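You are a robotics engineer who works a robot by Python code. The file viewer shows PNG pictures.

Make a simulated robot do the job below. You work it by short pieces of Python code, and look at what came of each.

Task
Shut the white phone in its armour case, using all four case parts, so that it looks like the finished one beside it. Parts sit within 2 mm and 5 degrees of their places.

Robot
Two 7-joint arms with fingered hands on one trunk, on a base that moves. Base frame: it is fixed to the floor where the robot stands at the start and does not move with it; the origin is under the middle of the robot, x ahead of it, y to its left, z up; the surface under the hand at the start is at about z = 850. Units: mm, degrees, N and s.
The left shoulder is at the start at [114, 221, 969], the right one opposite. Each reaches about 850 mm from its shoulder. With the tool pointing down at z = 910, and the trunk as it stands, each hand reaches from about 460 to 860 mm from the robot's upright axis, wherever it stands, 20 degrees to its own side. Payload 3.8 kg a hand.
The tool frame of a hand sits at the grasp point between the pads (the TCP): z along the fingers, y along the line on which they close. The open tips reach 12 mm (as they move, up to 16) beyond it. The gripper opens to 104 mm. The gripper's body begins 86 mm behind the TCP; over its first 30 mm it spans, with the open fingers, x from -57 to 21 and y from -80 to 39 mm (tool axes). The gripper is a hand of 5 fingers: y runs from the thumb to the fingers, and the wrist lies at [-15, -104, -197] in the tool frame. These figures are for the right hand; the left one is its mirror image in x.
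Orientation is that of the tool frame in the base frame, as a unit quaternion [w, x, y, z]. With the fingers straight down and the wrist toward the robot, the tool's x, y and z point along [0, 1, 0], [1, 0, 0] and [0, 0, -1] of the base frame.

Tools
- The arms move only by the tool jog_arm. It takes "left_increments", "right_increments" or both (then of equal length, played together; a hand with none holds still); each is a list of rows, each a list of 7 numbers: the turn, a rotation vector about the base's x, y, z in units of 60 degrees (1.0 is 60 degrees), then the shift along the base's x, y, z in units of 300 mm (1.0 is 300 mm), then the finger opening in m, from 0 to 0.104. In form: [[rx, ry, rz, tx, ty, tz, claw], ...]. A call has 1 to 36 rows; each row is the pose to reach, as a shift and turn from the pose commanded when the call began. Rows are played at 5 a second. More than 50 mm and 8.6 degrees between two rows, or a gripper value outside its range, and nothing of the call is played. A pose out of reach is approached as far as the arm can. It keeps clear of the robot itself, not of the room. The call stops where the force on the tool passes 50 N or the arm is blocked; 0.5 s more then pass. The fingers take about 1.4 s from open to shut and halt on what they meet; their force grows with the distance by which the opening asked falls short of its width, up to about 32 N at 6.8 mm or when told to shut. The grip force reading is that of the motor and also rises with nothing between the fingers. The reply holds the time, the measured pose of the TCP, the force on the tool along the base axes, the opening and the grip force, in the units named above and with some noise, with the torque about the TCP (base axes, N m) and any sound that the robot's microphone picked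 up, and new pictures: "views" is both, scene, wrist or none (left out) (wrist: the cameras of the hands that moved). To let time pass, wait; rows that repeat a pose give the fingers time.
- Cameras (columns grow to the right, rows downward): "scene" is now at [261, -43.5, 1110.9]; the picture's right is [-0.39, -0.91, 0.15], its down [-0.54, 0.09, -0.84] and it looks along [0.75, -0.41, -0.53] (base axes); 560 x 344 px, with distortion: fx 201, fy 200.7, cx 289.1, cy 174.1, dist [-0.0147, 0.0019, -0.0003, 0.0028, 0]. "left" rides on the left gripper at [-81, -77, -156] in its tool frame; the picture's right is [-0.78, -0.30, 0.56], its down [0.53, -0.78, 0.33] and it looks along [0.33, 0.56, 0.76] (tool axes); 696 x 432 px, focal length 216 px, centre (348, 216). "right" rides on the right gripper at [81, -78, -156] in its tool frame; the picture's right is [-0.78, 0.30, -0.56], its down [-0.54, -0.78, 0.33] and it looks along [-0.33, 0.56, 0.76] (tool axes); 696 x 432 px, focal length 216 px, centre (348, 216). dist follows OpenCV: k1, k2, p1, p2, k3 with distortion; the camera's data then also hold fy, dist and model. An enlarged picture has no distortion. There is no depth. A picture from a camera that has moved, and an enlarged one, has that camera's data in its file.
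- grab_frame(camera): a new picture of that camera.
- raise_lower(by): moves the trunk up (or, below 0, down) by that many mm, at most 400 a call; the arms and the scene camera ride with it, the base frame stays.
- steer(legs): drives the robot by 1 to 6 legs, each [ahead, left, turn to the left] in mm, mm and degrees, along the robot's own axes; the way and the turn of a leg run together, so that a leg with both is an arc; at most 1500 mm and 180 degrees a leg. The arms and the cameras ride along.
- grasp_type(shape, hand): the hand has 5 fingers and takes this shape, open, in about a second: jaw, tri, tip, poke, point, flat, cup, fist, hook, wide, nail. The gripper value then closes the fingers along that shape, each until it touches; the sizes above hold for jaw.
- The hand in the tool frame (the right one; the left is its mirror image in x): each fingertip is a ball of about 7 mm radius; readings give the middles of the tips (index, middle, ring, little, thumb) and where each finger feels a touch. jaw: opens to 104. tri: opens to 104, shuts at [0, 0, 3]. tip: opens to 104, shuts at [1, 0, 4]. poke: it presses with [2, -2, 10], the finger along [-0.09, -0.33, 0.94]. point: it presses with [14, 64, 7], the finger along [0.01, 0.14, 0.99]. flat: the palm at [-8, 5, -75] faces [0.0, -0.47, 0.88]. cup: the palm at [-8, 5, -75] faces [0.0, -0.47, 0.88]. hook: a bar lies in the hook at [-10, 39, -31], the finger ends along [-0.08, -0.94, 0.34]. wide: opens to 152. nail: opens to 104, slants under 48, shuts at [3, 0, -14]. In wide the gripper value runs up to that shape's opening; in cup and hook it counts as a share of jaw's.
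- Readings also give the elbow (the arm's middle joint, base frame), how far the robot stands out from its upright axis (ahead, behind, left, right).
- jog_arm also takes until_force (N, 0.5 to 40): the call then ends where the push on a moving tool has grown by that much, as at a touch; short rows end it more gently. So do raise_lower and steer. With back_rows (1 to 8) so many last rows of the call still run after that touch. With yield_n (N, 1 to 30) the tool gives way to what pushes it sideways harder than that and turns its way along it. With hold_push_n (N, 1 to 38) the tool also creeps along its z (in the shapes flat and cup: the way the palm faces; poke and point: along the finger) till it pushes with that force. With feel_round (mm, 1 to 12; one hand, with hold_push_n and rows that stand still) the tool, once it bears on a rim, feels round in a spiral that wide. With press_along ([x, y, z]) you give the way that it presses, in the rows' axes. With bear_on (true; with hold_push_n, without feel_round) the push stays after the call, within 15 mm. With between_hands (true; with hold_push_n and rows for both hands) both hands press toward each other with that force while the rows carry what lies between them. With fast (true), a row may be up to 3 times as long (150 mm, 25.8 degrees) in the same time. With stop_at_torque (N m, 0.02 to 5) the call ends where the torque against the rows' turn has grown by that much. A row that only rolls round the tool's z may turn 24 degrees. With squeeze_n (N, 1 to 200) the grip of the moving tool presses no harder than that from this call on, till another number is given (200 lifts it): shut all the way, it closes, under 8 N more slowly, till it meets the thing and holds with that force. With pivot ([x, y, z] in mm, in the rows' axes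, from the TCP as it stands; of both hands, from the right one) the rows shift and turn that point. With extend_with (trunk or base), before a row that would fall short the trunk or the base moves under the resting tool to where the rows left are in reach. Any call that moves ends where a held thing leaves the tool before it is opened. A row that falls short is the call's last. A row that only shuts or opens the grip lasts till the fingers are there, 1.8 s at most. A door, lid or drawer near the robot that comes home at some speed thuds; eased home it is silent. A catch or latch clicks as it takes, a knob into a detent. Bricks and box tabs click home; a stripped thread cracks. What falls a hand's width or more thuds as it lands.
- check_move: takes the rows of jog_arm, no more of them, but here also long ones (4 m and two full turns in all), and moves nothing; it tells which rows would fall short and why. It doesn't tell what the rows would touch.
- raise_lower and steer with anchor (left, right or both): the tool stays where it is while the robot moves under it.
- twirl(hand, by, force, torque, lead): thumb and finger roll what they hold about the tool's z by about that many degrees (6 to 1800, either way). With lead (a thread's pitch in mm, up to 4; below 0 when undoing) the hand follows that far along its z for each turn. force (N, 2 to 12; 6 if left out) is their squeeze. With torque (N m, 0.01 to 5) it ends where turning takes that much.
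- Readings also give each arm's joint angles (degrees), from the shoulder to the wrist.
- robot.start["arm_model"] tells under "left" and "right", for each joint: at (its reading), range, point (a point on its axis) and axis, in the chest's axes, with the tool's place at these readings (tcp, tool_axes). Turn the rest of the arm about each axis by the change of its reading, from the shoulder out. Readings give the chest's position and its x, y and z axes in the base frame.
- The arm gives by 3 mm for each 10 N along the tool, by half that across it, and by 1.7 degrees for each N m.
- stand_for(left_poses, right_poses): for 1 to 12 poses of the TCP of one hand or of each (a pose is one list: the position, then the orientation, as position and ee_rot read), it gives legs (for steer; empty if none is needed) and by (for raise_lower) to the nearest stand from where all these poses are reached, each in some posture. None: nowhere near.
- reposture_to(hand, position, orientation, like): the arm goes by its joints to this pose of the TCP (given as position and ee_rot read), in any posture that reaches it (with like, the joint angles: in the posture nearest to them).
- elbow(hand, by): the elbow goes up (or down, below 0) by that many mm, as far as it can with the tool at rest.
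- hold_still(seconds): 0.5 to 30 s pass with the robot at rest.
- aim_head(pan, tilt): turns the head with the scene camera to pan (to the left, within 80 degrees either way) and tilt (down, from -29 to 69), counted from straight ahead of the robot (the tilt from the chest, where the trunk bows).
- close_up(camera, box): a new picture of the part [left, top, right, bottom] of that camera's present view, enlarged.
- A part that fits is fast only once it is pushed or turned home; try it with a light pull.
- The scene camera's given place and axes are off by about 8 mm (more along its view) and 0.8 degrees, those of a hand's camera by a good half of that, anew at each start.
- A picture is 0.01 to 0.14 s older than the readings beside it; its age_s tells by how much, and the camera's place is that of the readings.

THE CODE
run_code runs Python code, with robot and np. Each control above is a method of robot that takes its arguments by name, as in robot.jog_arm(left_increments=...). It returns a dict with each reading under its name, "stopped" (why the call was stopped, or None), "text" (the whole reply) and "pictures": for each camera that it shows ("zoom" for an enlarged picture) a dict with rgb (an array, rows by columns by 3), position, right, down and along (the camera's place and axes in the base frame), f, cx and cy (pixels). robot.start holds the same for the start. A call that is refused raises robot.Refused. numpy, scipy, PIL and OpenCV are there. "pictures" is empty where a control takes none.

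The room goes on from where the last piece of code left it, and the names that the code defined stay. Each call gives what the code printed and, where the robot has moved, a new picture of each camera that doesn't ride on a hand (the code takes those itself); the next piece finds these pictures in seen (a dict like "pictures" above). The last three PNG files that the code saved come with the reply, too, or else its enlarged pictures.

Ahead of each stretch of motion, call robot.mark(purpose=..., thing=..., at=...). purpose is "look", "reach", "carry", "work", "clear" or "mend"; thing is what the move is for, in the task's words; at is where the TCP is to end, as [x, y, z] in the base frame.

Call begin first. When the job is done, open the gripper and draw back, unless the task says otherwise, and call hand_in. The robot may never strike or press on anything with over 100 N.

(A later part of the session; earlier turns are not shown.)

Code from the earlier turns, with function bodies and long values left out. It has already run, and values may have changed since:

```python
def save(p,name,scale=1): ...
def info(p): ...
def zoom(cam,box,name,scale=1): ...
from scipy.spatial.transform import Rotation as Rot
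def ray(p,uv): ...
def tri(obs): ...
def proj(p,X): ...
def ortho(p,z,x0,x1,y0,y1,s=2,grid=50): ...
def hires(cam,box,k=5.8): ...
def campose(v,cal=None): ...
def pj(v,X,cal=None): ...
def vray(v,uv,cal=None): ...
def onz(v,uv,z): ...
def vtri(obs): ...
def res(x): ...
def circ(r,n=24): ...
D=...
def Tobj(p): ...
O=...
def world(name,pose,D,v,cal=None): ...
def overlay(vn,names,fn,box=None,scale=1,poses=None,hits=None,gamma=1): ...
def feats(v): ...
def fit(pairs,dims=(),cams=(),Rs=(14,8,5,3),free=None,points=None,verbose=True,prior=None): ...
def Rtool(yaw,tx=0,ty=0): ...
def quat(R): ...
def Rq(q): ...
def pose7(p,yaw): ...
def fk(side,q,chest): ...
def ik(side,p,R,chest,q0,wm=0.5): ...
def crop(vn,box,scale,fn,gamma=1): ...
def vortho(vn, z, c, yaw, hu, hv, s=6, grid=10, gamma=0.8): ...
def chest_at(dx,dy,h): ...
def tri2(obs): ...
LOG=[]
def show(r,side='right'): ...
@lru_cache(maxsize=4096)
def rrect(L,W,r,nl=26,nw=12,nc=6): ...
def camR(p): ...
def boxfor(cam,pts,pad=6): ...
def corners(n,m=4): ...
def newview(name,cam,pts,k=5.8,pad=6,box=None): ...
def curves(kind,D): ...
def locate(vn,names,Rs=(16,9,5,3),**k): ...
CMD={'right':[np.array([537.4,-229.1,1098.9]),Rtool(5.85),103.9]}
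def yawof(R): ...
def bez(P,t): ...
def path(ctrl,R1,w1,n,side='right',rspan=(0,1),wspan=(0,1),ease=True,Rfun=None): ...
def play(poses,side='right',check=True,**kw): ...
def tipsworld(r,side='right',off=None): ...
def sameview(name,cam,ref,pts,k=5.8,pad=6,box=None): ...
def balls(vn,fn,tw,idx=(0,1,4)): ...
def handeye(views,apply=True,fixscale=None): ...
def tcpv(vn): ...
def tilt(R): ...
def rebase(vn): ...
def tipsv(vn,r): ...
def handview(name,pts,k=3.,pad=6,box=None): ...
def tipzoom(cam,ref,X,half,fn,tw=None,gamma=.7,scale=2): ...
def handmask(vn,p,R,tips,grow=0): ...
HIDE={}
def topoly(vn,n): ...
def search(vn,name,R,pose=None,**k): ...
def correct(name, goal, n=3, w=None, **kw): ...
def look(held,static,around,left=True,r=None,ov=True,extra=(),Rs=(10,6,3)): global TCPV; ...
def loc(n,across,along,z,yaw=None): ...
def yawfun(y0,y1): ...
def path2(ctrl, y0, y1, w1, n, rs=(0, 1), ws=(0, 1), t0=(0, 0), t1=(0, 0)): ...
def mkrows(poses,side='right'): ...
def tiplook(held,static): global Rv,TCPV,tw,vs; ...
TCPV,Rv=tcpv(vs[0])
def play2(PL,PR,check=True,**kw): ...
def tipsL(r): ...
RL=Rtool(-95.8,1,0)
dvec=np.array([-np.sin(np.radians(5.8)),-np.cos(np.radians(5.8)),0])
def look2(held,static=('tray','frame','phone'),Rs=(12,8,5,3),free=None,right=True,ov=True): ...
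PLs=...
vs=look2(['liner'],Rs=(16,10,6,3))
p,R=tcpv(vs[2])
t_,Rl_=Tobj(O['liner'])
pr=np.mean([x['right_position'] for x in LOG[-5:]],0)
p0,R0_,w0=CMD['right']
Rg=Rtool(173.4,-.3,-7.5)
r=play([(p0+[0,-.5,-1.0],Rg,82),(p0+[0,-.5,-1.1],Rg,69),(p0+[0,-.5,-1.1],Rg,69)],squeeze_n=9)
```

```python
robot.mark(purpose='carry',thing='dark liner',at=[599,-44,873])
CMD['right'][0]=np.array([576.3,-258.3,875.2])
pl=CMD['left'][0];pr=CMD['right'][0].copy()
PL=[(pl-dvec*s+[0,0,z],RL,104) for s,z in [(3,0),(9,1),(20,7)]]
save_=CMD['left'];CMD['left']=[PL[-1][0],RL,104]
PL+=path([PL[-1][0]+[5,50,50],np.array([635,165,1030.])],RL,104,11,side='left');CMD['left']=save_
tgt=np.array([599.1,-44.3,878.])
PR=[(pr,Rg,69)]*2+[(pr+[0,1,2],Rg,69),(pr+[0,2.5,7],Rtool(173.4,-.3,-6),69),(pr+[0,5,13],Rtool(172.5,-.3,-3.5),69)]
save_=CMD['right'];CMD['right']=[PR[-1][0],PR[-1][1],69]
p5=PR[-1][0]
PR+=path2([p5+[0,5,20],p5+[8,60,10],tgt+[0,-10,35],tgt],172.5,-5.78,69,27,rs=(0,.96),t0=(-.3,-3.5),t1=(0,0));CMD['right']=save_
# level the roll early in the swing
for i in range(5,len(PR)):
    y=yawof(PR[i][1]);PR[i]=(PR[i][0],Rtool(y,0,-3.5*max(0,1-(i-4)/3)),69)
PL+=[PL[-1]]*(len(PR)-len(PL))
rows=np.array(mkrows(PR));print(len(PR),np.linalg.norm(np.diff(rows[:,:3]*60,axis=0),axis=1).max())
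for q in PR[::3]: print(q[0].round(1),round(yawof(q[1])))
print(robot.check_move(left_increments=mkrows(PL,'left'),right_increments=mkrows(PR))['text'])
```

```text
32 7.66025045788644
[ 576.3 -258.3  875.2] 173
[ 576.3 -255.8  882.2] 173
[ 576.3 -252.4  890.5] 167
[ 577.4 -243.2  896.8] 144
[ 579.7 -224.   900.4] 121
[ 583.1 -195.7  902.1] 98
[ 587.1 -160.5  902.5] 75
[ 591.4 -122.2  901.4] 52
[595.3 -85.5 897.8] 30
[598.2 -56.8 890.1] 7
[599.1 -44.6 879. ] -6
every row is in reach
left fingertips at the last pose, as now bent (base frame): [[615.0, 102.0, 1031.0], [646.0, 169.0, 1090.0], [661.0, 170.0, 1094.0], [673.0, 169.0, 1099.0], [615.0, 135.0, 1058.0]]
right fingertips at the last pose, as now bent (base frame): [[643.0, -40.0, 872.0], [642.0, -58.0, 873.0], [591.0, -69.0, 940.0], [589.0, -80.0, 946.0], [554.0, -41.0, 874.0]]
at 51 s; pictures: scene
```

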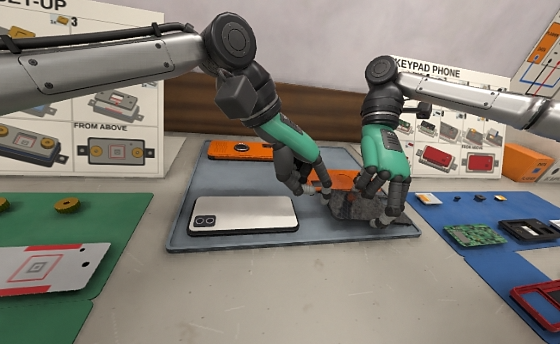

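```python
r=play2(PL,PR,check=False)
O['liner']=np.array([598.4,-41.9,874.4,-5.78,0,0])
HIDE.update(frame=['phone','liner'],phone=['liner'])
vs=look(['liner'],['fin','tray','frame','shell'],['frame','liner'],Rs=(16,10,6,3),extra=corners('phone'))
overlay(vs[2],['liner','tray'],'ov_L.png',gamma=.8)
```

```text
t 58.8 stopped None pos [634.8, 163.1, 1030.8] q [-0.011, 0.999, -0.05, 0.001] F [-1.1, 1.0, 0.7] T [-0.01, 0.02, 0.02] w 0.1 gf 0.1
 tips [[-14.7, 61.8, 0.7], [9.7, -7.2, -58.4], [24.9, -10.0, -61.5], [37.3, -9.6, -67.3], [-16.6, 30.3, -26.5]] joints [129.4, 30.8, -70.3, 66.6, 125.2, -101.4, -50.0]
  ['right_touch: [[8.9, 38.0, 3.5], [-9.0, 37.6, 4.1], -, -, [-0.5, -40.1, 2.8]]', "left joints allow a turn about the tool's z of: [30.0, -200.0]", "right joints allow a turn about the tool's z of: [40.0, -160.0]"]
t 58.8 stopped None pos [600.3, -45.0, 877.5] q [0.004, 0.742, 0.67, 0.0] F [0.3, -0.7, -0.2] T [-0.01, 0.0, 0.01] w 73.7 gf 8.9
 tips [[8.7, 43.2, 3.8], [-9.1, 42.8, 4.3], [-26.3, -4.3, -64.9], [-36.0, -5.9, -69.8], [-0.1, -44.8, 3.7]] joints [-4.5, 145.6, 47.6, 127.3, 92.3, -63.5, 93.4]
  ['right_touch: [[8.9, 38.0, 3.5], [-9.0, 37.6, 4.1], -, -, [-0.5, -40.1, 2.8]]', "left joints allow a turn about the tool's z of: [30.0, -200.0]", "right joints allow a turn about the tool's z of: [40.0, -160.0]"]
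R20 [203.  62. 434. 352.] (1014, 1041, 3)
S20 [164. 155. 393. 257.] (741, 1445, 3)
L20 [258. 114. 426. 289.] (735, 696, 3)
{'R20': [-0.02, 0.01, -0.04, -0.07, -1.31, 0.24], 'S20': [-0.07, -0.02, 0.02, -0.01, -0.45, -0.12], 'L20': [-0.19, -0.02, 0.25, -0.94, -0.2, -0.39]}
tcp [600.47 -43.71 877.71] -5.91 [-0.2  -0.15] cmd [599.1 -44.3 878. ] -5.78 [0. 0.]
liner [599.01 -42.3  875.45  -5.82   0.22   1.28] {'R20': (30, 0.27), 'S20': (81, 0.19), 'L20': (34, 0.17)}
at 59 s; pictures: scene, ov_R.png, ov_S.png, ov_L.png
```

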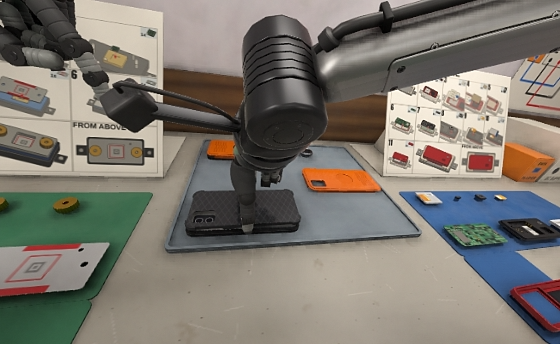

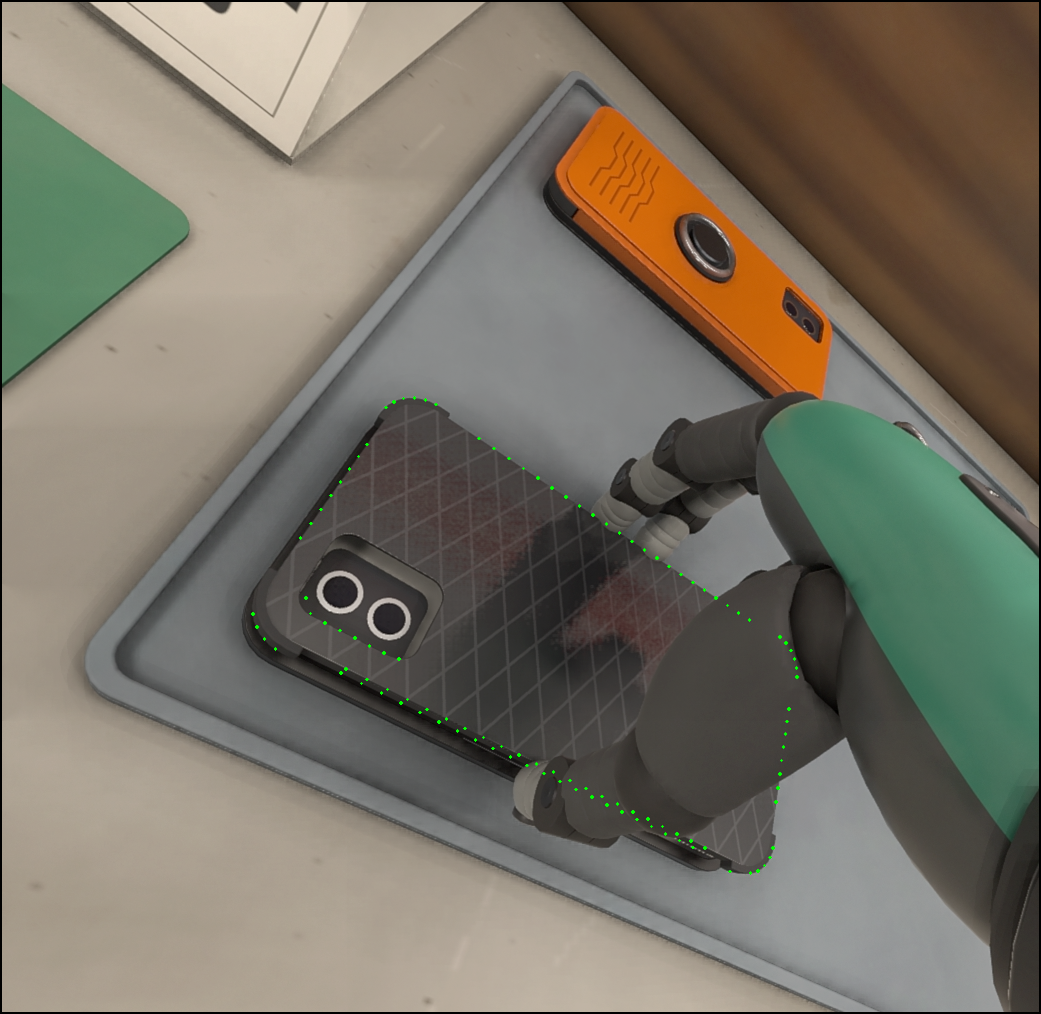

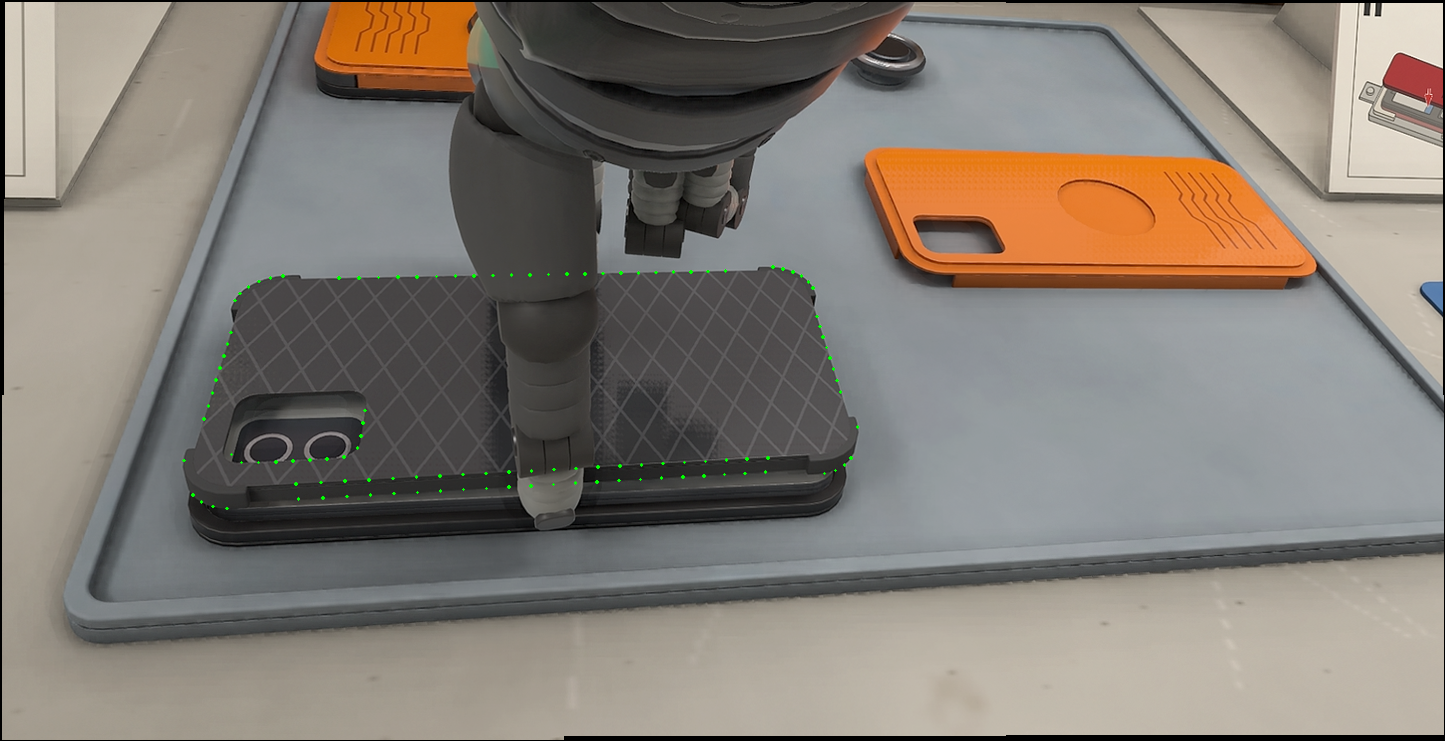

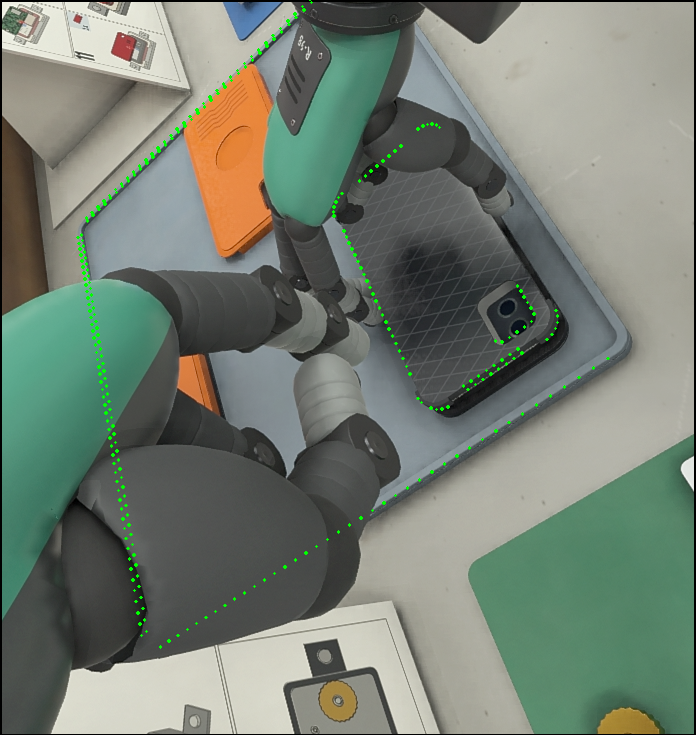

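```python
GOAL=np.array([598.42,-41.94,-5.77])
r=correct('liner',[GOAL[0],GOAL[1],864.72+1.2+D['nh'],GOAL[2]],n=3)
def looks(held,static,around,**k):
    vs=look(held,static,around,**k)
    return vs
vs=look(['liner'],['fin','tray','frame','shell'],['frame','liner'],Rs=(8,5,3),ov=False)
overlay(vs[1],['liner'],'ov_S.png',(100,200,950,600),1.8,gamma=.7)
```

```text
move [-0.6   0.32 -4.21] [ 1.25 -0.35  0.05]
t 59.8 stopped None pos [600.0, -45.6, 873.0] q [-0.005, 0.743, 0.669, 0.01] F [-0.7, 0.0, -0.8] T [-0.03, 0.01, -0.01] w 73.1 gf 9.0
 tips [[8.6, 43.6, 3.8], [-7.6, 44.5, 3.9], [-26.3, -4.3, -64.9], [-36.0, -5.9, -69.8], [-0.7, -44.7, 3.0]] joints [-10.1, 141.0, 51.9, 128.4, 87.7, -67.0, 94.7]
  ['right_touch: [[8.1, 37.2, 3.8], [-7.7, 39.2, 4.6], -, -, [0.4, -40.1, 3.1]]', "right joints allow a turn about the tool's z of: [40.0, -170.0]"]
R21 [203.  60. 437. 352.] (1014, 1044, 3)
S21 [164. 156. 392. 258.] (737, 1432, 3)
L21 [258. 115. 426. 289.] (737, 696, 3)
{'R21': [-0.07, -0.0, -0.05, 0.44, -1.78, 0.13], 'S21': [-0.02, 0.01, 0.03, -0.09, -0.14, -0.21], 'L21': [-0.15, -0.08, 0.23, -0.39, -0.1, 0.44]}
tcp [600.31 -44.71 873.76] -5.89 [-0.23  1.31] cmd [598.5  -43.98 873.79] -5.73 [-0.22  1.28]
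liner [598.99 -43.23 871.57  -5.56   0.26  -0.92] {'R21': (30, 0.34), 'S21': (80, 0.22), 'L21': (35, 0.33)}
at 60 s; pictures: scene, ov_S.png
```

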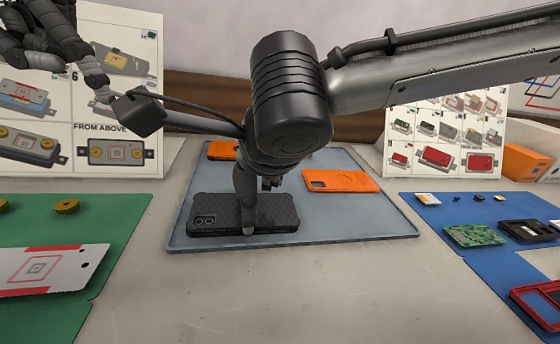

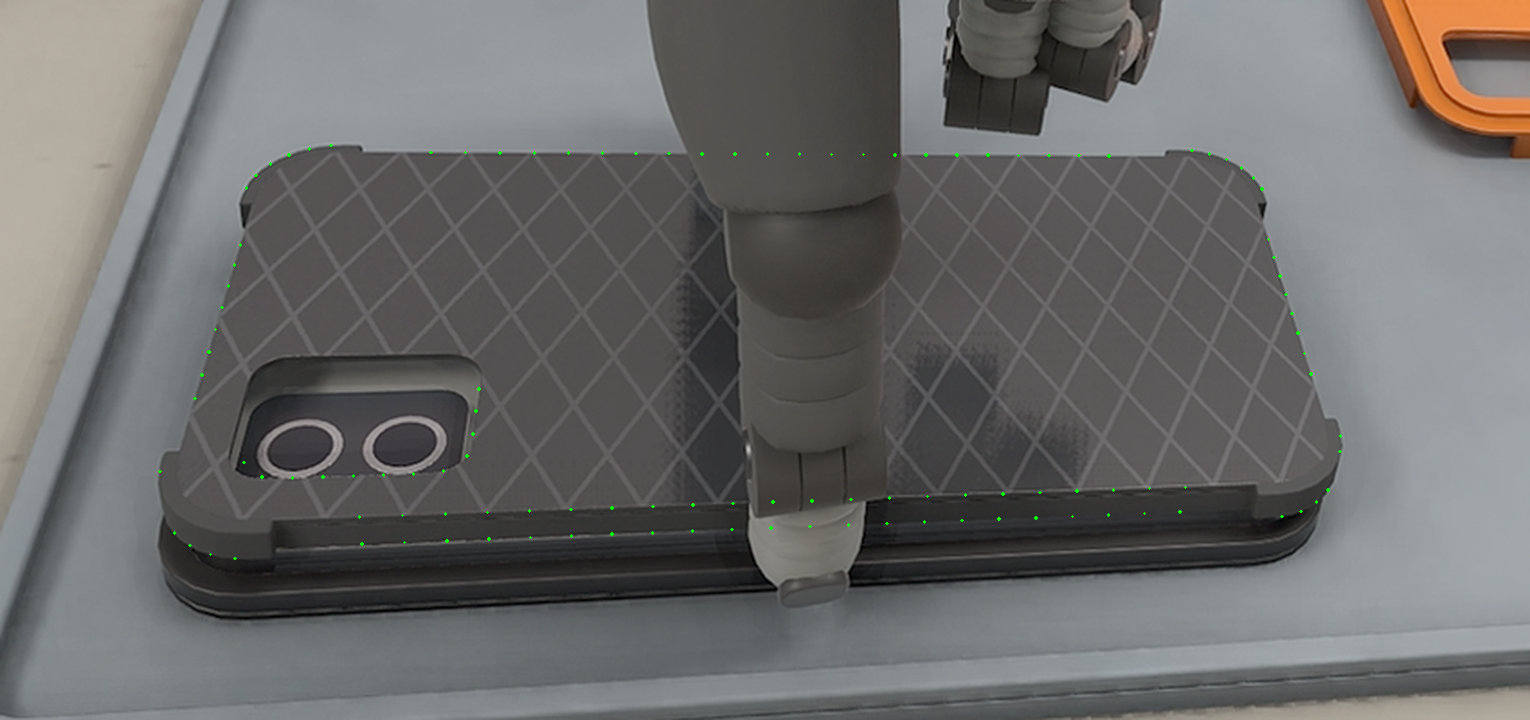

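```python
r=correct('liner',[GOAL[0],GOAL[1],864.72+1.0+D['nh'],GOAL[2]],n=2)
vs=look(['liner'],['fin','tray','frame','shell'],['frame','liner'],Rs=(8,5,3),ov=False)
overlay(vs[1],['liner'],'ov_S.png',(100,200,950,600),1.8,gamma=.7)
```

```text
move [-0.58  1.32 -0.47] [-0.94 -0.17 -0.21]
t 60.8 stopped None pos [597.1, -42.5, 873.5] q [0.001, 0.743, 0.67, 0.009] F [-0.1, -0.4, 0.3] T [0.04, 0.0, -0.02] w 73.1 gf 8.8
 tips [[8.6, 43.6, 3.8], [-7.6, 44.5, 3.9], [-26.3, -4.3, -64.9], [-36.0, -5.9, -69.8], [-0.7, -44.7, 3.0]] joints [-13.1, 140.0, 55.2, 128.5, 86.0, -70.2, 95.1]
  ['right_touch: [[7.9, 38.1, 4.0], [-7.7, 39.1, 3.8], -, -, [-0.5, -40.7, 2.4]]', "right joints allow a turn about the tool's z of: [40.0, -170.0]"]
R22 [207.  61. 436. 350.] (1011, 1041, 3)
S22 [164. 156. 392. 258.] (737, 1432, 3)
L22 [258. 115. 426. 289.] (736, 696, 3)
{'R22': [-0.02, 0.06, -0.08, 0.19, -1.42, 0.84], 'S22': [-0.03, 0.02, 0.02, -0.24, -0.2, -0.05], 'L22': [-0.18, -0.04, 0.23, -0.82, -0.16, -0.19]}
tcp [599.2  -43.14 872.91] -5.92 [-0.63  0.67] cmd [597.91 -42.67 873.32] -5.93 [-0.49  0.36]
liner [597.84 -41.66 870.8   -5.55  -0.09  -1.4 ] {'R22': (29, 0.23), 'S22': (66, 0.16), 'L22': (37, 0.23)}
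at 61 s; pictures: scene, ov_S.png
```

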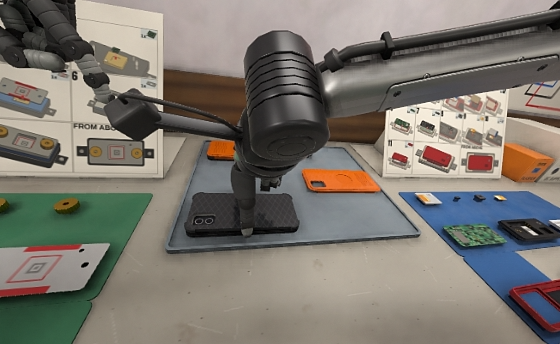

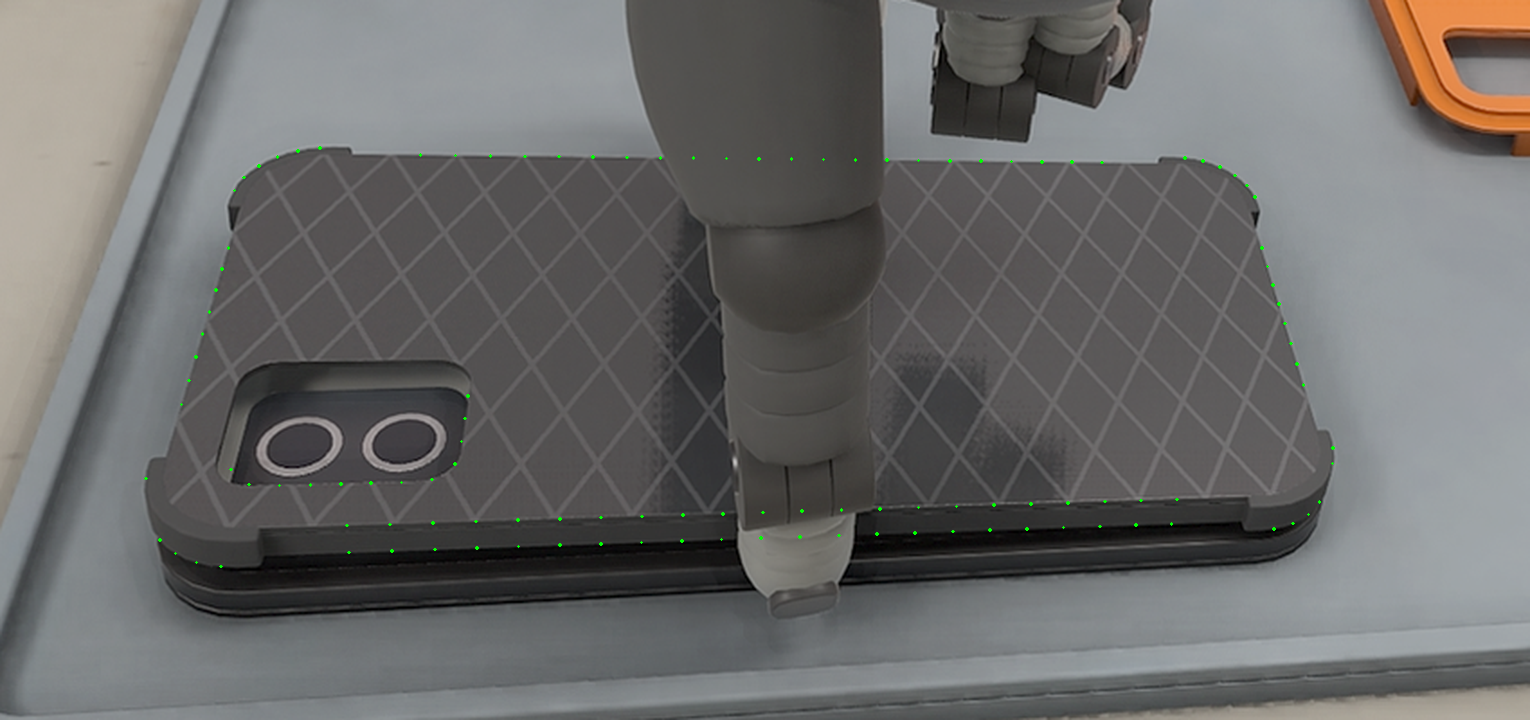

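```python
t_,R_=Tobj(O['liner']);p0,R0_,w0=CMD['right']
def handfor(goal):
    tg,Rg=Tobj(goal);dR=Rg@R_.T;return (tg+dR@(TCPV-t_)+(p0-TCPV),dR@R0_,w0)
gx,gy=598.4,-41.95;z0=O['liner'][2]
P=[handfor([gx,gy,z0-dz,-5.77,0,tv]) for dz,tv in [(0,-1.2),(.3,-.8),(.9,-.3),(1.5,0),(2.1,0),(2.7,0),(3.3,0),(3.9,0),(4.5,0),(5.1,0)]]
r=play(P,until_force=3)
O['liner']=np.array([gx,gy,868.8,-5.77,0,0])
vs=look(['liner','frame'],['fin','tray','shell'],['frame','liner'],Rs=(10,6,3),ov=False)
overlay(vs[1],['liner'],'ov_S.png',(100,200,950,600),1.8,gamma=.7);overlay(vs[0],['liner'],'ov_R.png',(200,350,850,900),2,gamma=.7)
```

```text
t 63.0 stopped None pos [599.3, -42.1, 870.6] q [0.007, 0.744, 0.668, -0.002] F [-0.3, -0.8, 2.1] T [0.03, -0.12, 0.02] w 75.8 gf 9.3
 tips [[9.0, 42.7, 5.5], [-8.6, 43.4, 4.3], [-26.3, -4.3, -64.9], [-36.0, -5.9, -69.8], [-0.4, -46.1, 2.9]] joints [-19.3, 138.6, 61.2, 127.8, 83.5, -75.9, 94.7]
  ['right_touch: [[8.5, 39.2, 6.2], [-9.2, 38.5, 4.5], -, -, [0.3, -40.1, 2.6]]', "right joints allow a turn about the tool's z of: [30.0, -160.0]"]
R23 [205.  57. 437. 352.] (1023, 1044, 3)
S23 [164. 155. 393. 257.] (736, 1434, 3)
L23 [258. 116. 426. 289.] (733, 697, 3)
{'R23': [-0.02, 0.01, 0.01, -0.37, -0.75, -0.25], 'S23': [-0.06, -0.02, 0.02, -0.07, -0.36, 0.05], 'L23': [-0.25, -0.04, 0.21, -0.54, -0.87, -0.72]}
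tcp [599.85 -42.24 869.15] -6.2 [-0.53 -0.7 ] cmd [598.47 -42.91 868.25] -6.14 [-0.41 -1.04]
liner [598.14 -41.07 866.89  -6.08   0.07   0.36] {'R23': (38, 0.22), 'S23': (70, 0.2), 'L23': (36, 0.22)}
frame [598.55 -41.74 860.53  -5.86] {'R23': (14, 0.04), 'S23': (29, 0.01), 'L23': (20, 0.0)}
at 63 s; pictures: scene, ov_S.png, ov_R.png
```

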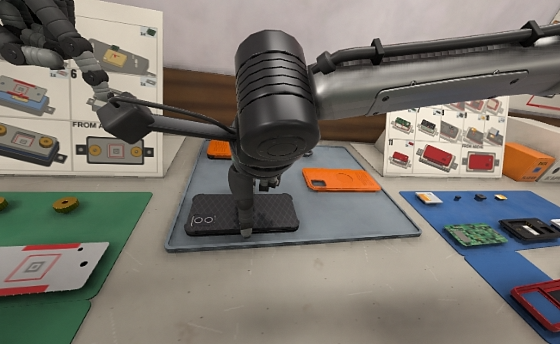

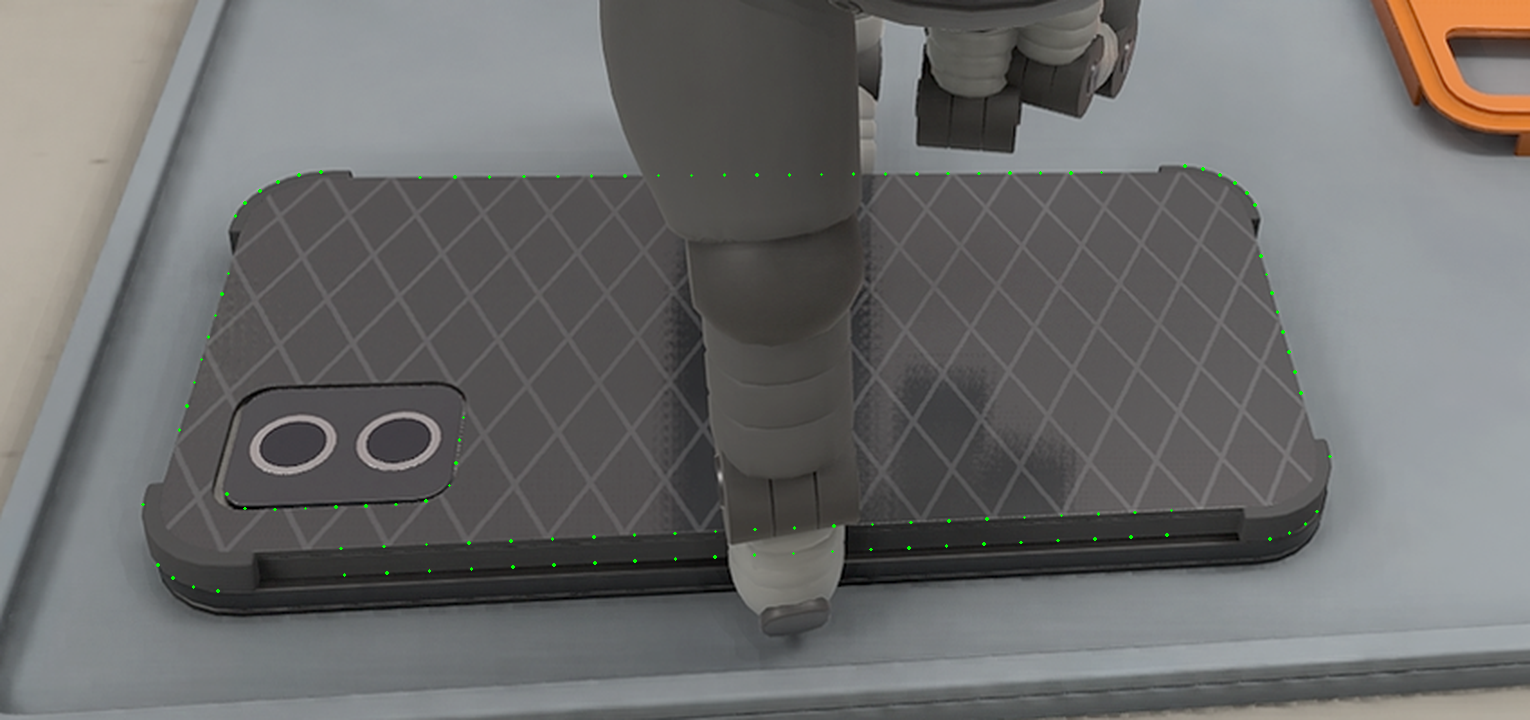

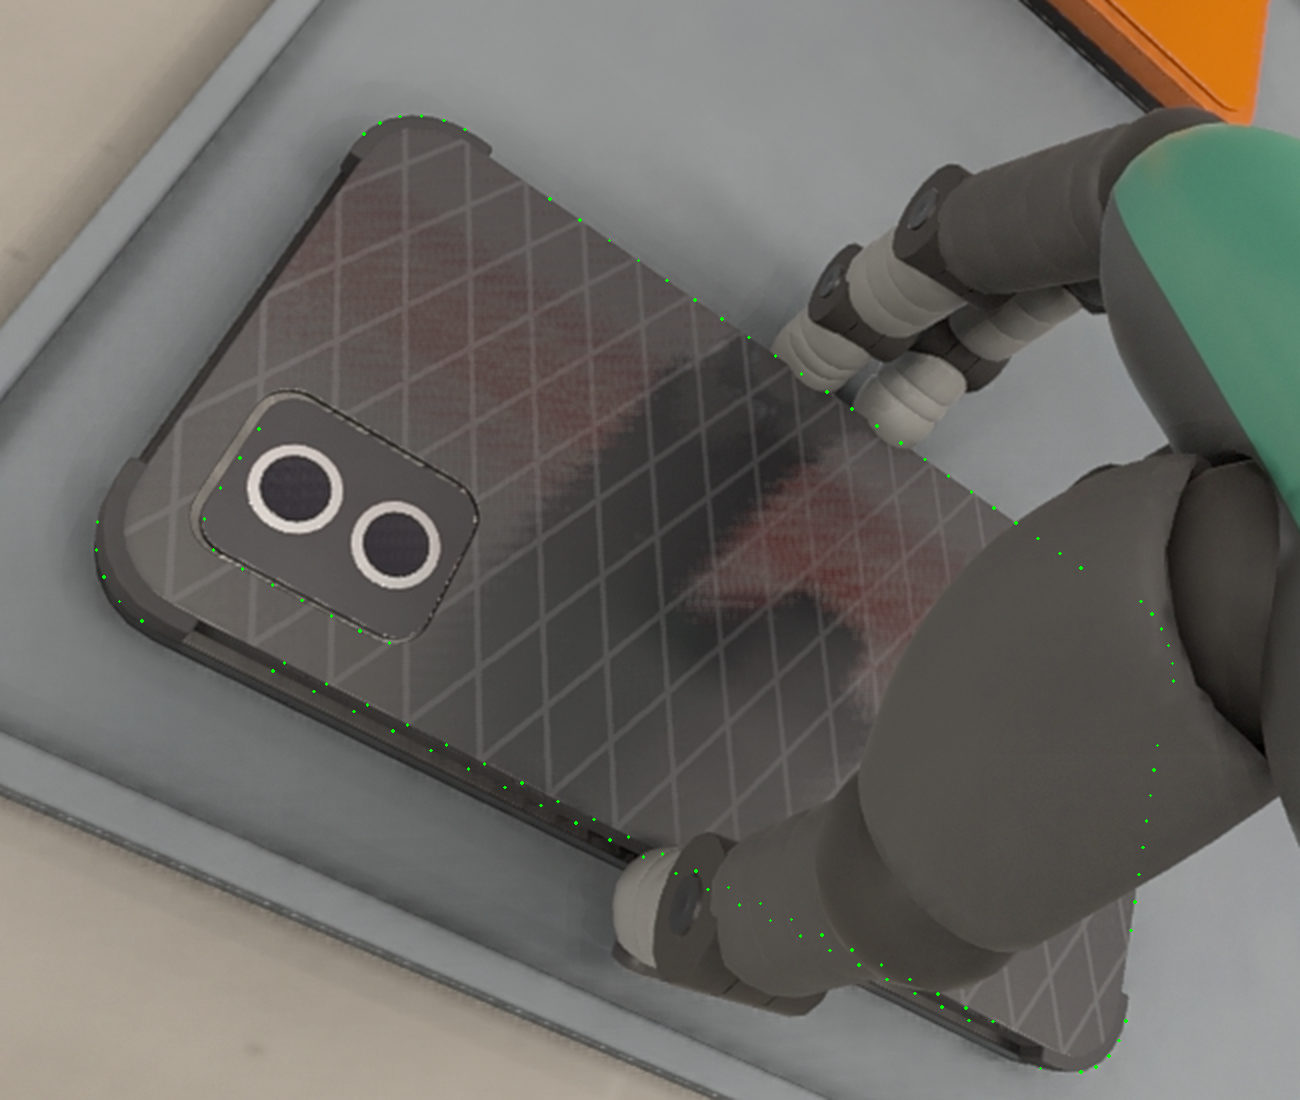

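```python
CMD['right'][0]=TCPV.copy()+[0,0,.3];CMD['right'][1]=tcpv(vs[0])[1];p0,R0_,w0=CMD['right']
robot.mark(purpose='work',thing='dark liner',at=[598,-42,878])
Rl=Rtool(-5.9,-.2,-.8);c=np.array([598.6,-41.8,0])
P=[(p0+[0,0,.1],R0_,79),(p0+[0,0,.6],R0_,85),(p0+[0,0,3],R0_,86),(c+[0,0,878],Rl,86),(c+[0,0,883],Rl,80),(c+[0,0,884.5],Rl,66),(c+[0,0,884],Rl,52),(c+[0,0,882.5],Rl,42),(c+[0,0,881.5],Rl,42)]
r=play(P)
O['liner'][2]=866
vs=look(['liner'],['fin','tray','shell'],['frame','liner'],Rs=(8,5,3),ov=False)
overlay(vs[1],['liner'],'ov_S.png',(100,200,950,600),1.8,gamma=.7)
```

```text
t 66.8 stopped None pos [599.3, -42.7, 878.7] q [0.006, 0.744, 0.668, -0.002] F [0.6, 0.3, 0.0] T [0.01, 0.03, 0.0] w 42.3 gf 0.0
 tips [[8.2, 29.0, 3.5], [-9.1, 29.5, 3.9], [-25.2, -7.0, -54.9], [-36.5, -8.5, -61.7], [-0.2, -26.7, 3.4]] joints [-18.3, 138.6, 61.9, 127.2, 85.4, -76.5, 93.5]
  ["right joints allow a turn about the tool's z of: [30.0, -160.0]"]
R24 [205.  64. 433. 353.] (1011, 1038, 3)
S24 [164. 155. 393. 257.] (734, 1440, 3)
L24 [258. 117. 426. 289.] (732, 696, 3)
{'R24': [-0.15, -0.03, -0.01, -0.15, 1.03, -1.07], 'S24': [-0.05, -0.01, 0.04, -0.04, -0.31, -0.03], 'L24': [-0.2, -0.02, 0.13, -0.64, -0.56, -0.71]}
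tcp [598.61 -41.73 879.05] -6.21 [-0.32 -0.73] cmd [598.6 -41.8 881.5] -5.9 [-0.2 -0.8]
liner [598.39 -41.23 866.31  -6.06   0.09  -0.01] {'R24': (53, 0.22), 'S24': (78, 0.25), 'L24': (34, 0.37)}
at 67 s; pictures: scene, ov_S.png
```

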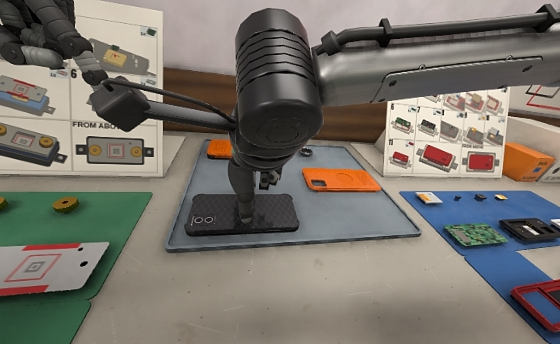

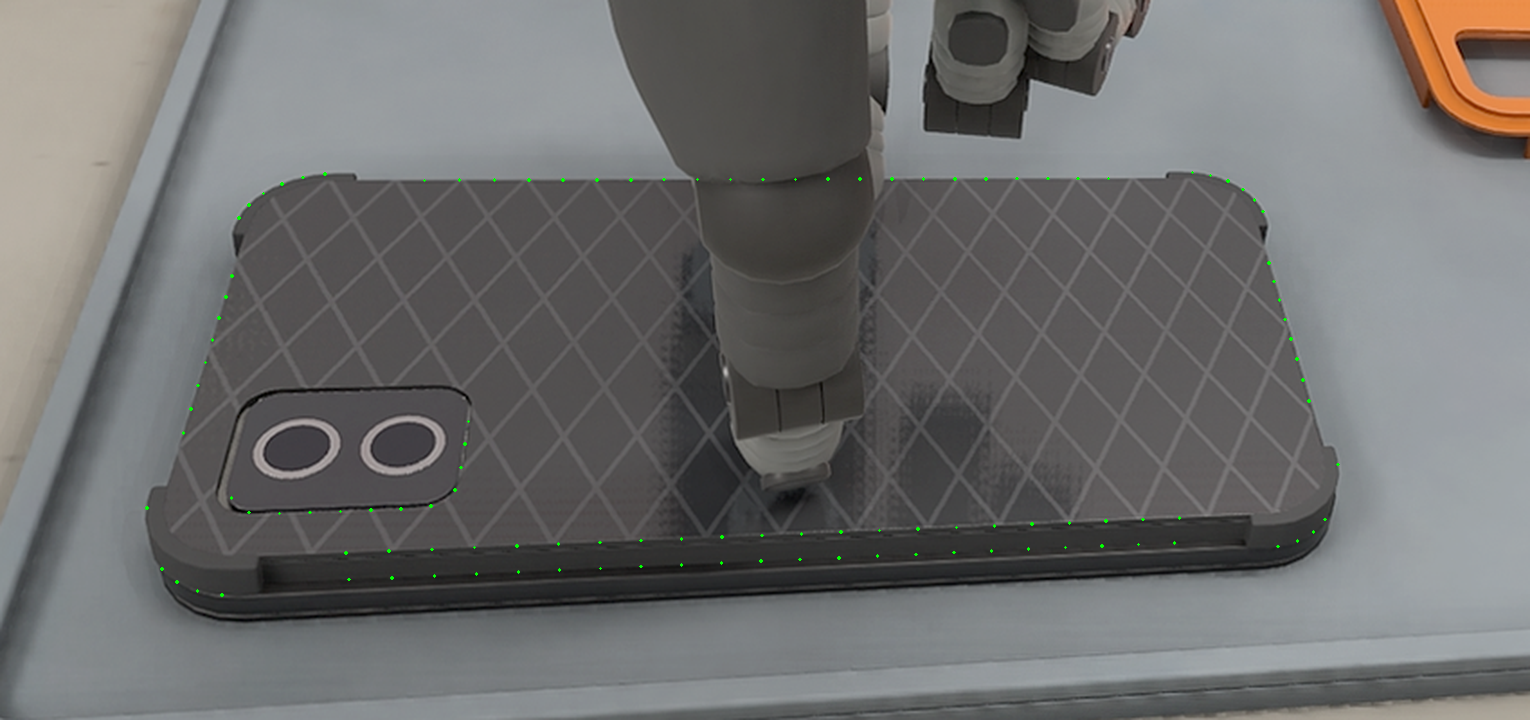

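```python
CMD['right'][0]=TCPV.copy();p0,R0_,w0=CMD['right']
r=play([(p0+[0,0,-1.7*k],R0_,42) for k in range(1,11)],until_force=18)
vs=look(['liner'],['fin','tray','shell'],['frame','liner'],Rs=(6,3),ov=False)
overlay(vs[1],['liner'],'ov_S.png',(100,200,950,600),1.8,gamma=.7)
```

```text
t 69.0 stopped stopped in row 8 (right hand): the force on the tool changed by as much as was asked; the commanded pose now lies on the row's line, as far along as the tool got pos [598.3, -41.0, 878.0] q [0.005, 0.742, 0.671, -0.002] F [-0.2, -0.2, 3.2] T [0.04, 0.03, 0.01] w 40.0 gf 0.0
 tips [[8.7, 27.4, 4.8], [-8.7, 27.9, 3.6], [-25.2, -7.0, -54.9], [-36.5, -8.5, -61.7], [-1.2, -29.1, 3.1]] joints [-18.2, 138.7, 61.7, 127.0, 85.4, -76.1, 93.2]
  ['right_touch: [[14.7, 29.8, 12.2], -, -, -, [3.5, -33.3, 12.2]]', "right joints allow a turn about the tool's z of: [30.0, -160.0]", "stopped in row 8 (right hand): the force on the tool changed by as much as was asked; the commanded pose now lies on the row's line, as far along as the tool got"]
!! stopped; CMD from reading
R25 [207.  64. 434. 351.] (1005, 1035, 3)
S25 [164. 155. 393. 257.] (742, 1449, 3)
L25 [258. 117. 426. 289.] (733, 697, 3)
{'R25': [-0.09, -0.03, -0.02, -0.22, -0.14, 0.64], 'S25': [-0.09, -0.0, 0.03, -0.11, -0.6, -0.07], 'L25': [-0.06, -0.08, -0.08, -0.51, 0.66, -1.06]}
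tcp [599.03 -41.04 878.78] -5.87 [-0.29 -0.67] cmd [598.3 -41.  878. ] -5.9 [-0.2 -0.8]
liner [597.94 -41.26 866.29  -5.93  -0.03  -0.01] {'R25': (56, 0.2), 'S25': (82, 0.22), 'L25': (34, 0.31)}
at 69 s; pictures: scene, ov_S.png
```

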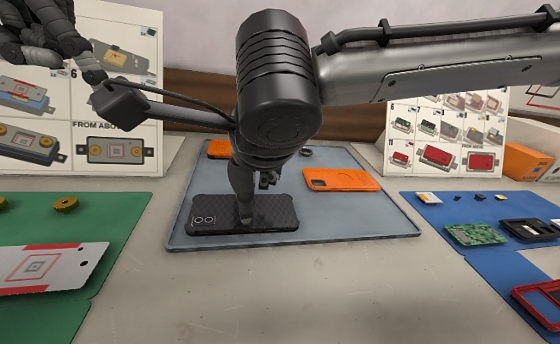

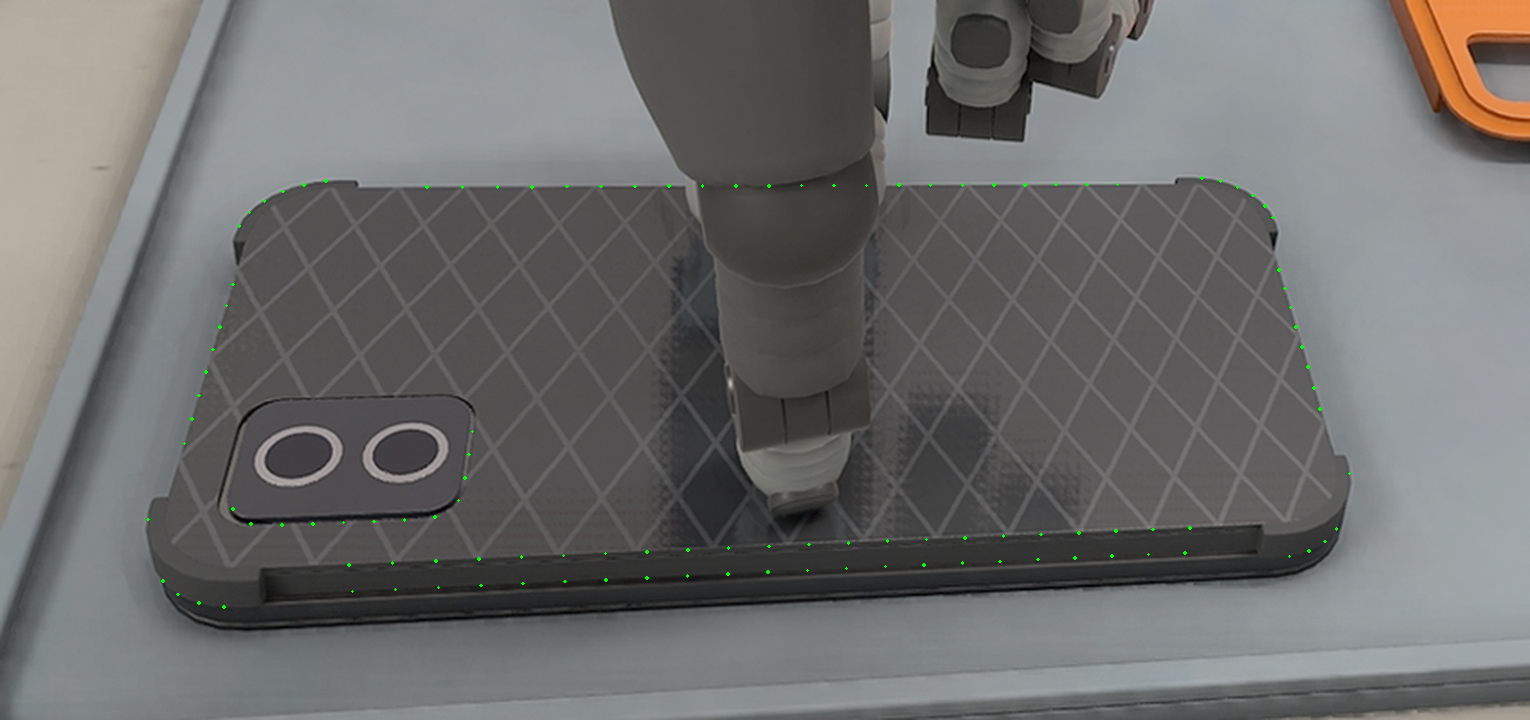

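```python
CMD['right'][0]=TCPV.copy()+[0,0,-.5];CMD['right'][1]=tcpv(vs[0])[1];p0=CMD['right'][0]
SH=O['shell'].copy();print(SH)
robot.mark(purpose='reach',thing='orange shell',at=[673,-263,867])
Rg=Rtool(SH[3],-.5,-.5);tgt=np.array([SH[0],SH[1],872.5])
r=play(path([p0+[0,0,50],tgt+[0,0,65],tgt],Rg,93,13,wspan=(.08,.6)))
p0=CMD['right'][0].copy();p0[:2]+=.6*(tgt[:2]-np.array(r['right_position'][:2]))
r=play([(np.r_[p0[:2],z],Rg,93) for z in (870.5,869,868,867.2,866.4,865.6,864.8,864,863.2,862.4)],until_force=4)
vs=look(['shell'],['fin','tray','liner','frame'],['shell','liner'],Rs=(6,3),ov=True,left=False)
```

```text
[ 673.50558413 -262.63120392  863.59879379   -6.56924972]
t 72.0 stopped None pos [674.5, -262.2, 870.0] q [0.007, 0.748, 0.664, -0.005] F [0.9, -0.4, -0.2] T [-0.01, -0.03, -0.03] w 92.3 gf 0.1
 tips [[8.5, 54.5, 4.6], [-9.0, 52.4, 4.2], [-25.2, -7.0, -54.9], [-36.5, -8.5, -61.7], [0.1, -54.0, 3.0]] joints [-12.9, 103.0, 48.8, 119.0, 75.8, -73.6, 53.8]
  ["right joints allow a turn about the tool's z of: [130.0, -170.0]"]
t 74.1 stopped stopped in row 8 (right hand): the force on the tool changed by as much as was asked; the commanded pose now lies on the row's line, as far along as the tool got pos [672.5, -263.2, 866.1] q [0.009, 0.747, 0.665, -0.002] F [-0.5, -0.4, 1.4] T [-0.05, -0.07, 0.0] w 92.3 gf 0.2
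 tips [[8.5, 54.5, 4.6], [-9.2, 54.1, 4.2], [-25.2, -7.0, -54.9], [-36.5, -8.5, -61.7], [0.1, -54.0, 3.0]] joints [-12.8, 102.1, 48.3, 120.0, 74.7, -73.3, 54.1]
  ['right_touch: [-, [-6.3, 55.8, 11.9], -, -, -]', "right joints allow a turn about the tool's z of: [130.0, -180.0]", "stopped in row 8 (right hand): the force on the tool changed by as much as was asked; the commanded pose now lies on the row's line, as far along as the tool got"]
!! stopped; CMD from reading
R26 [  0.   0. 422. 432.] (1296, 1404, 3)
S26 [164. 155. 393. 256.] (742, 1449, 3)
{'R26': [0.05, -0.06, 0.05, -0.24, 1.3, -0.58], 'S26': [-0.08, -0.01, 0.02, -0.09, -0.53, 0.08]}
tcp [ 672.12 -262.78  866.01] -6.68 [-0.54 -0.83] cmd [ 672.5 -263.2  866.1] -6.57 [-0.5 -0.5]
shell [ 674.01 -262.7   863.32   -6.53] {'R26': (75, 0.05), 'S26': (125, 0.24)}
at 74 s; pictures: scene, ov_R.png, ov_S.png
```

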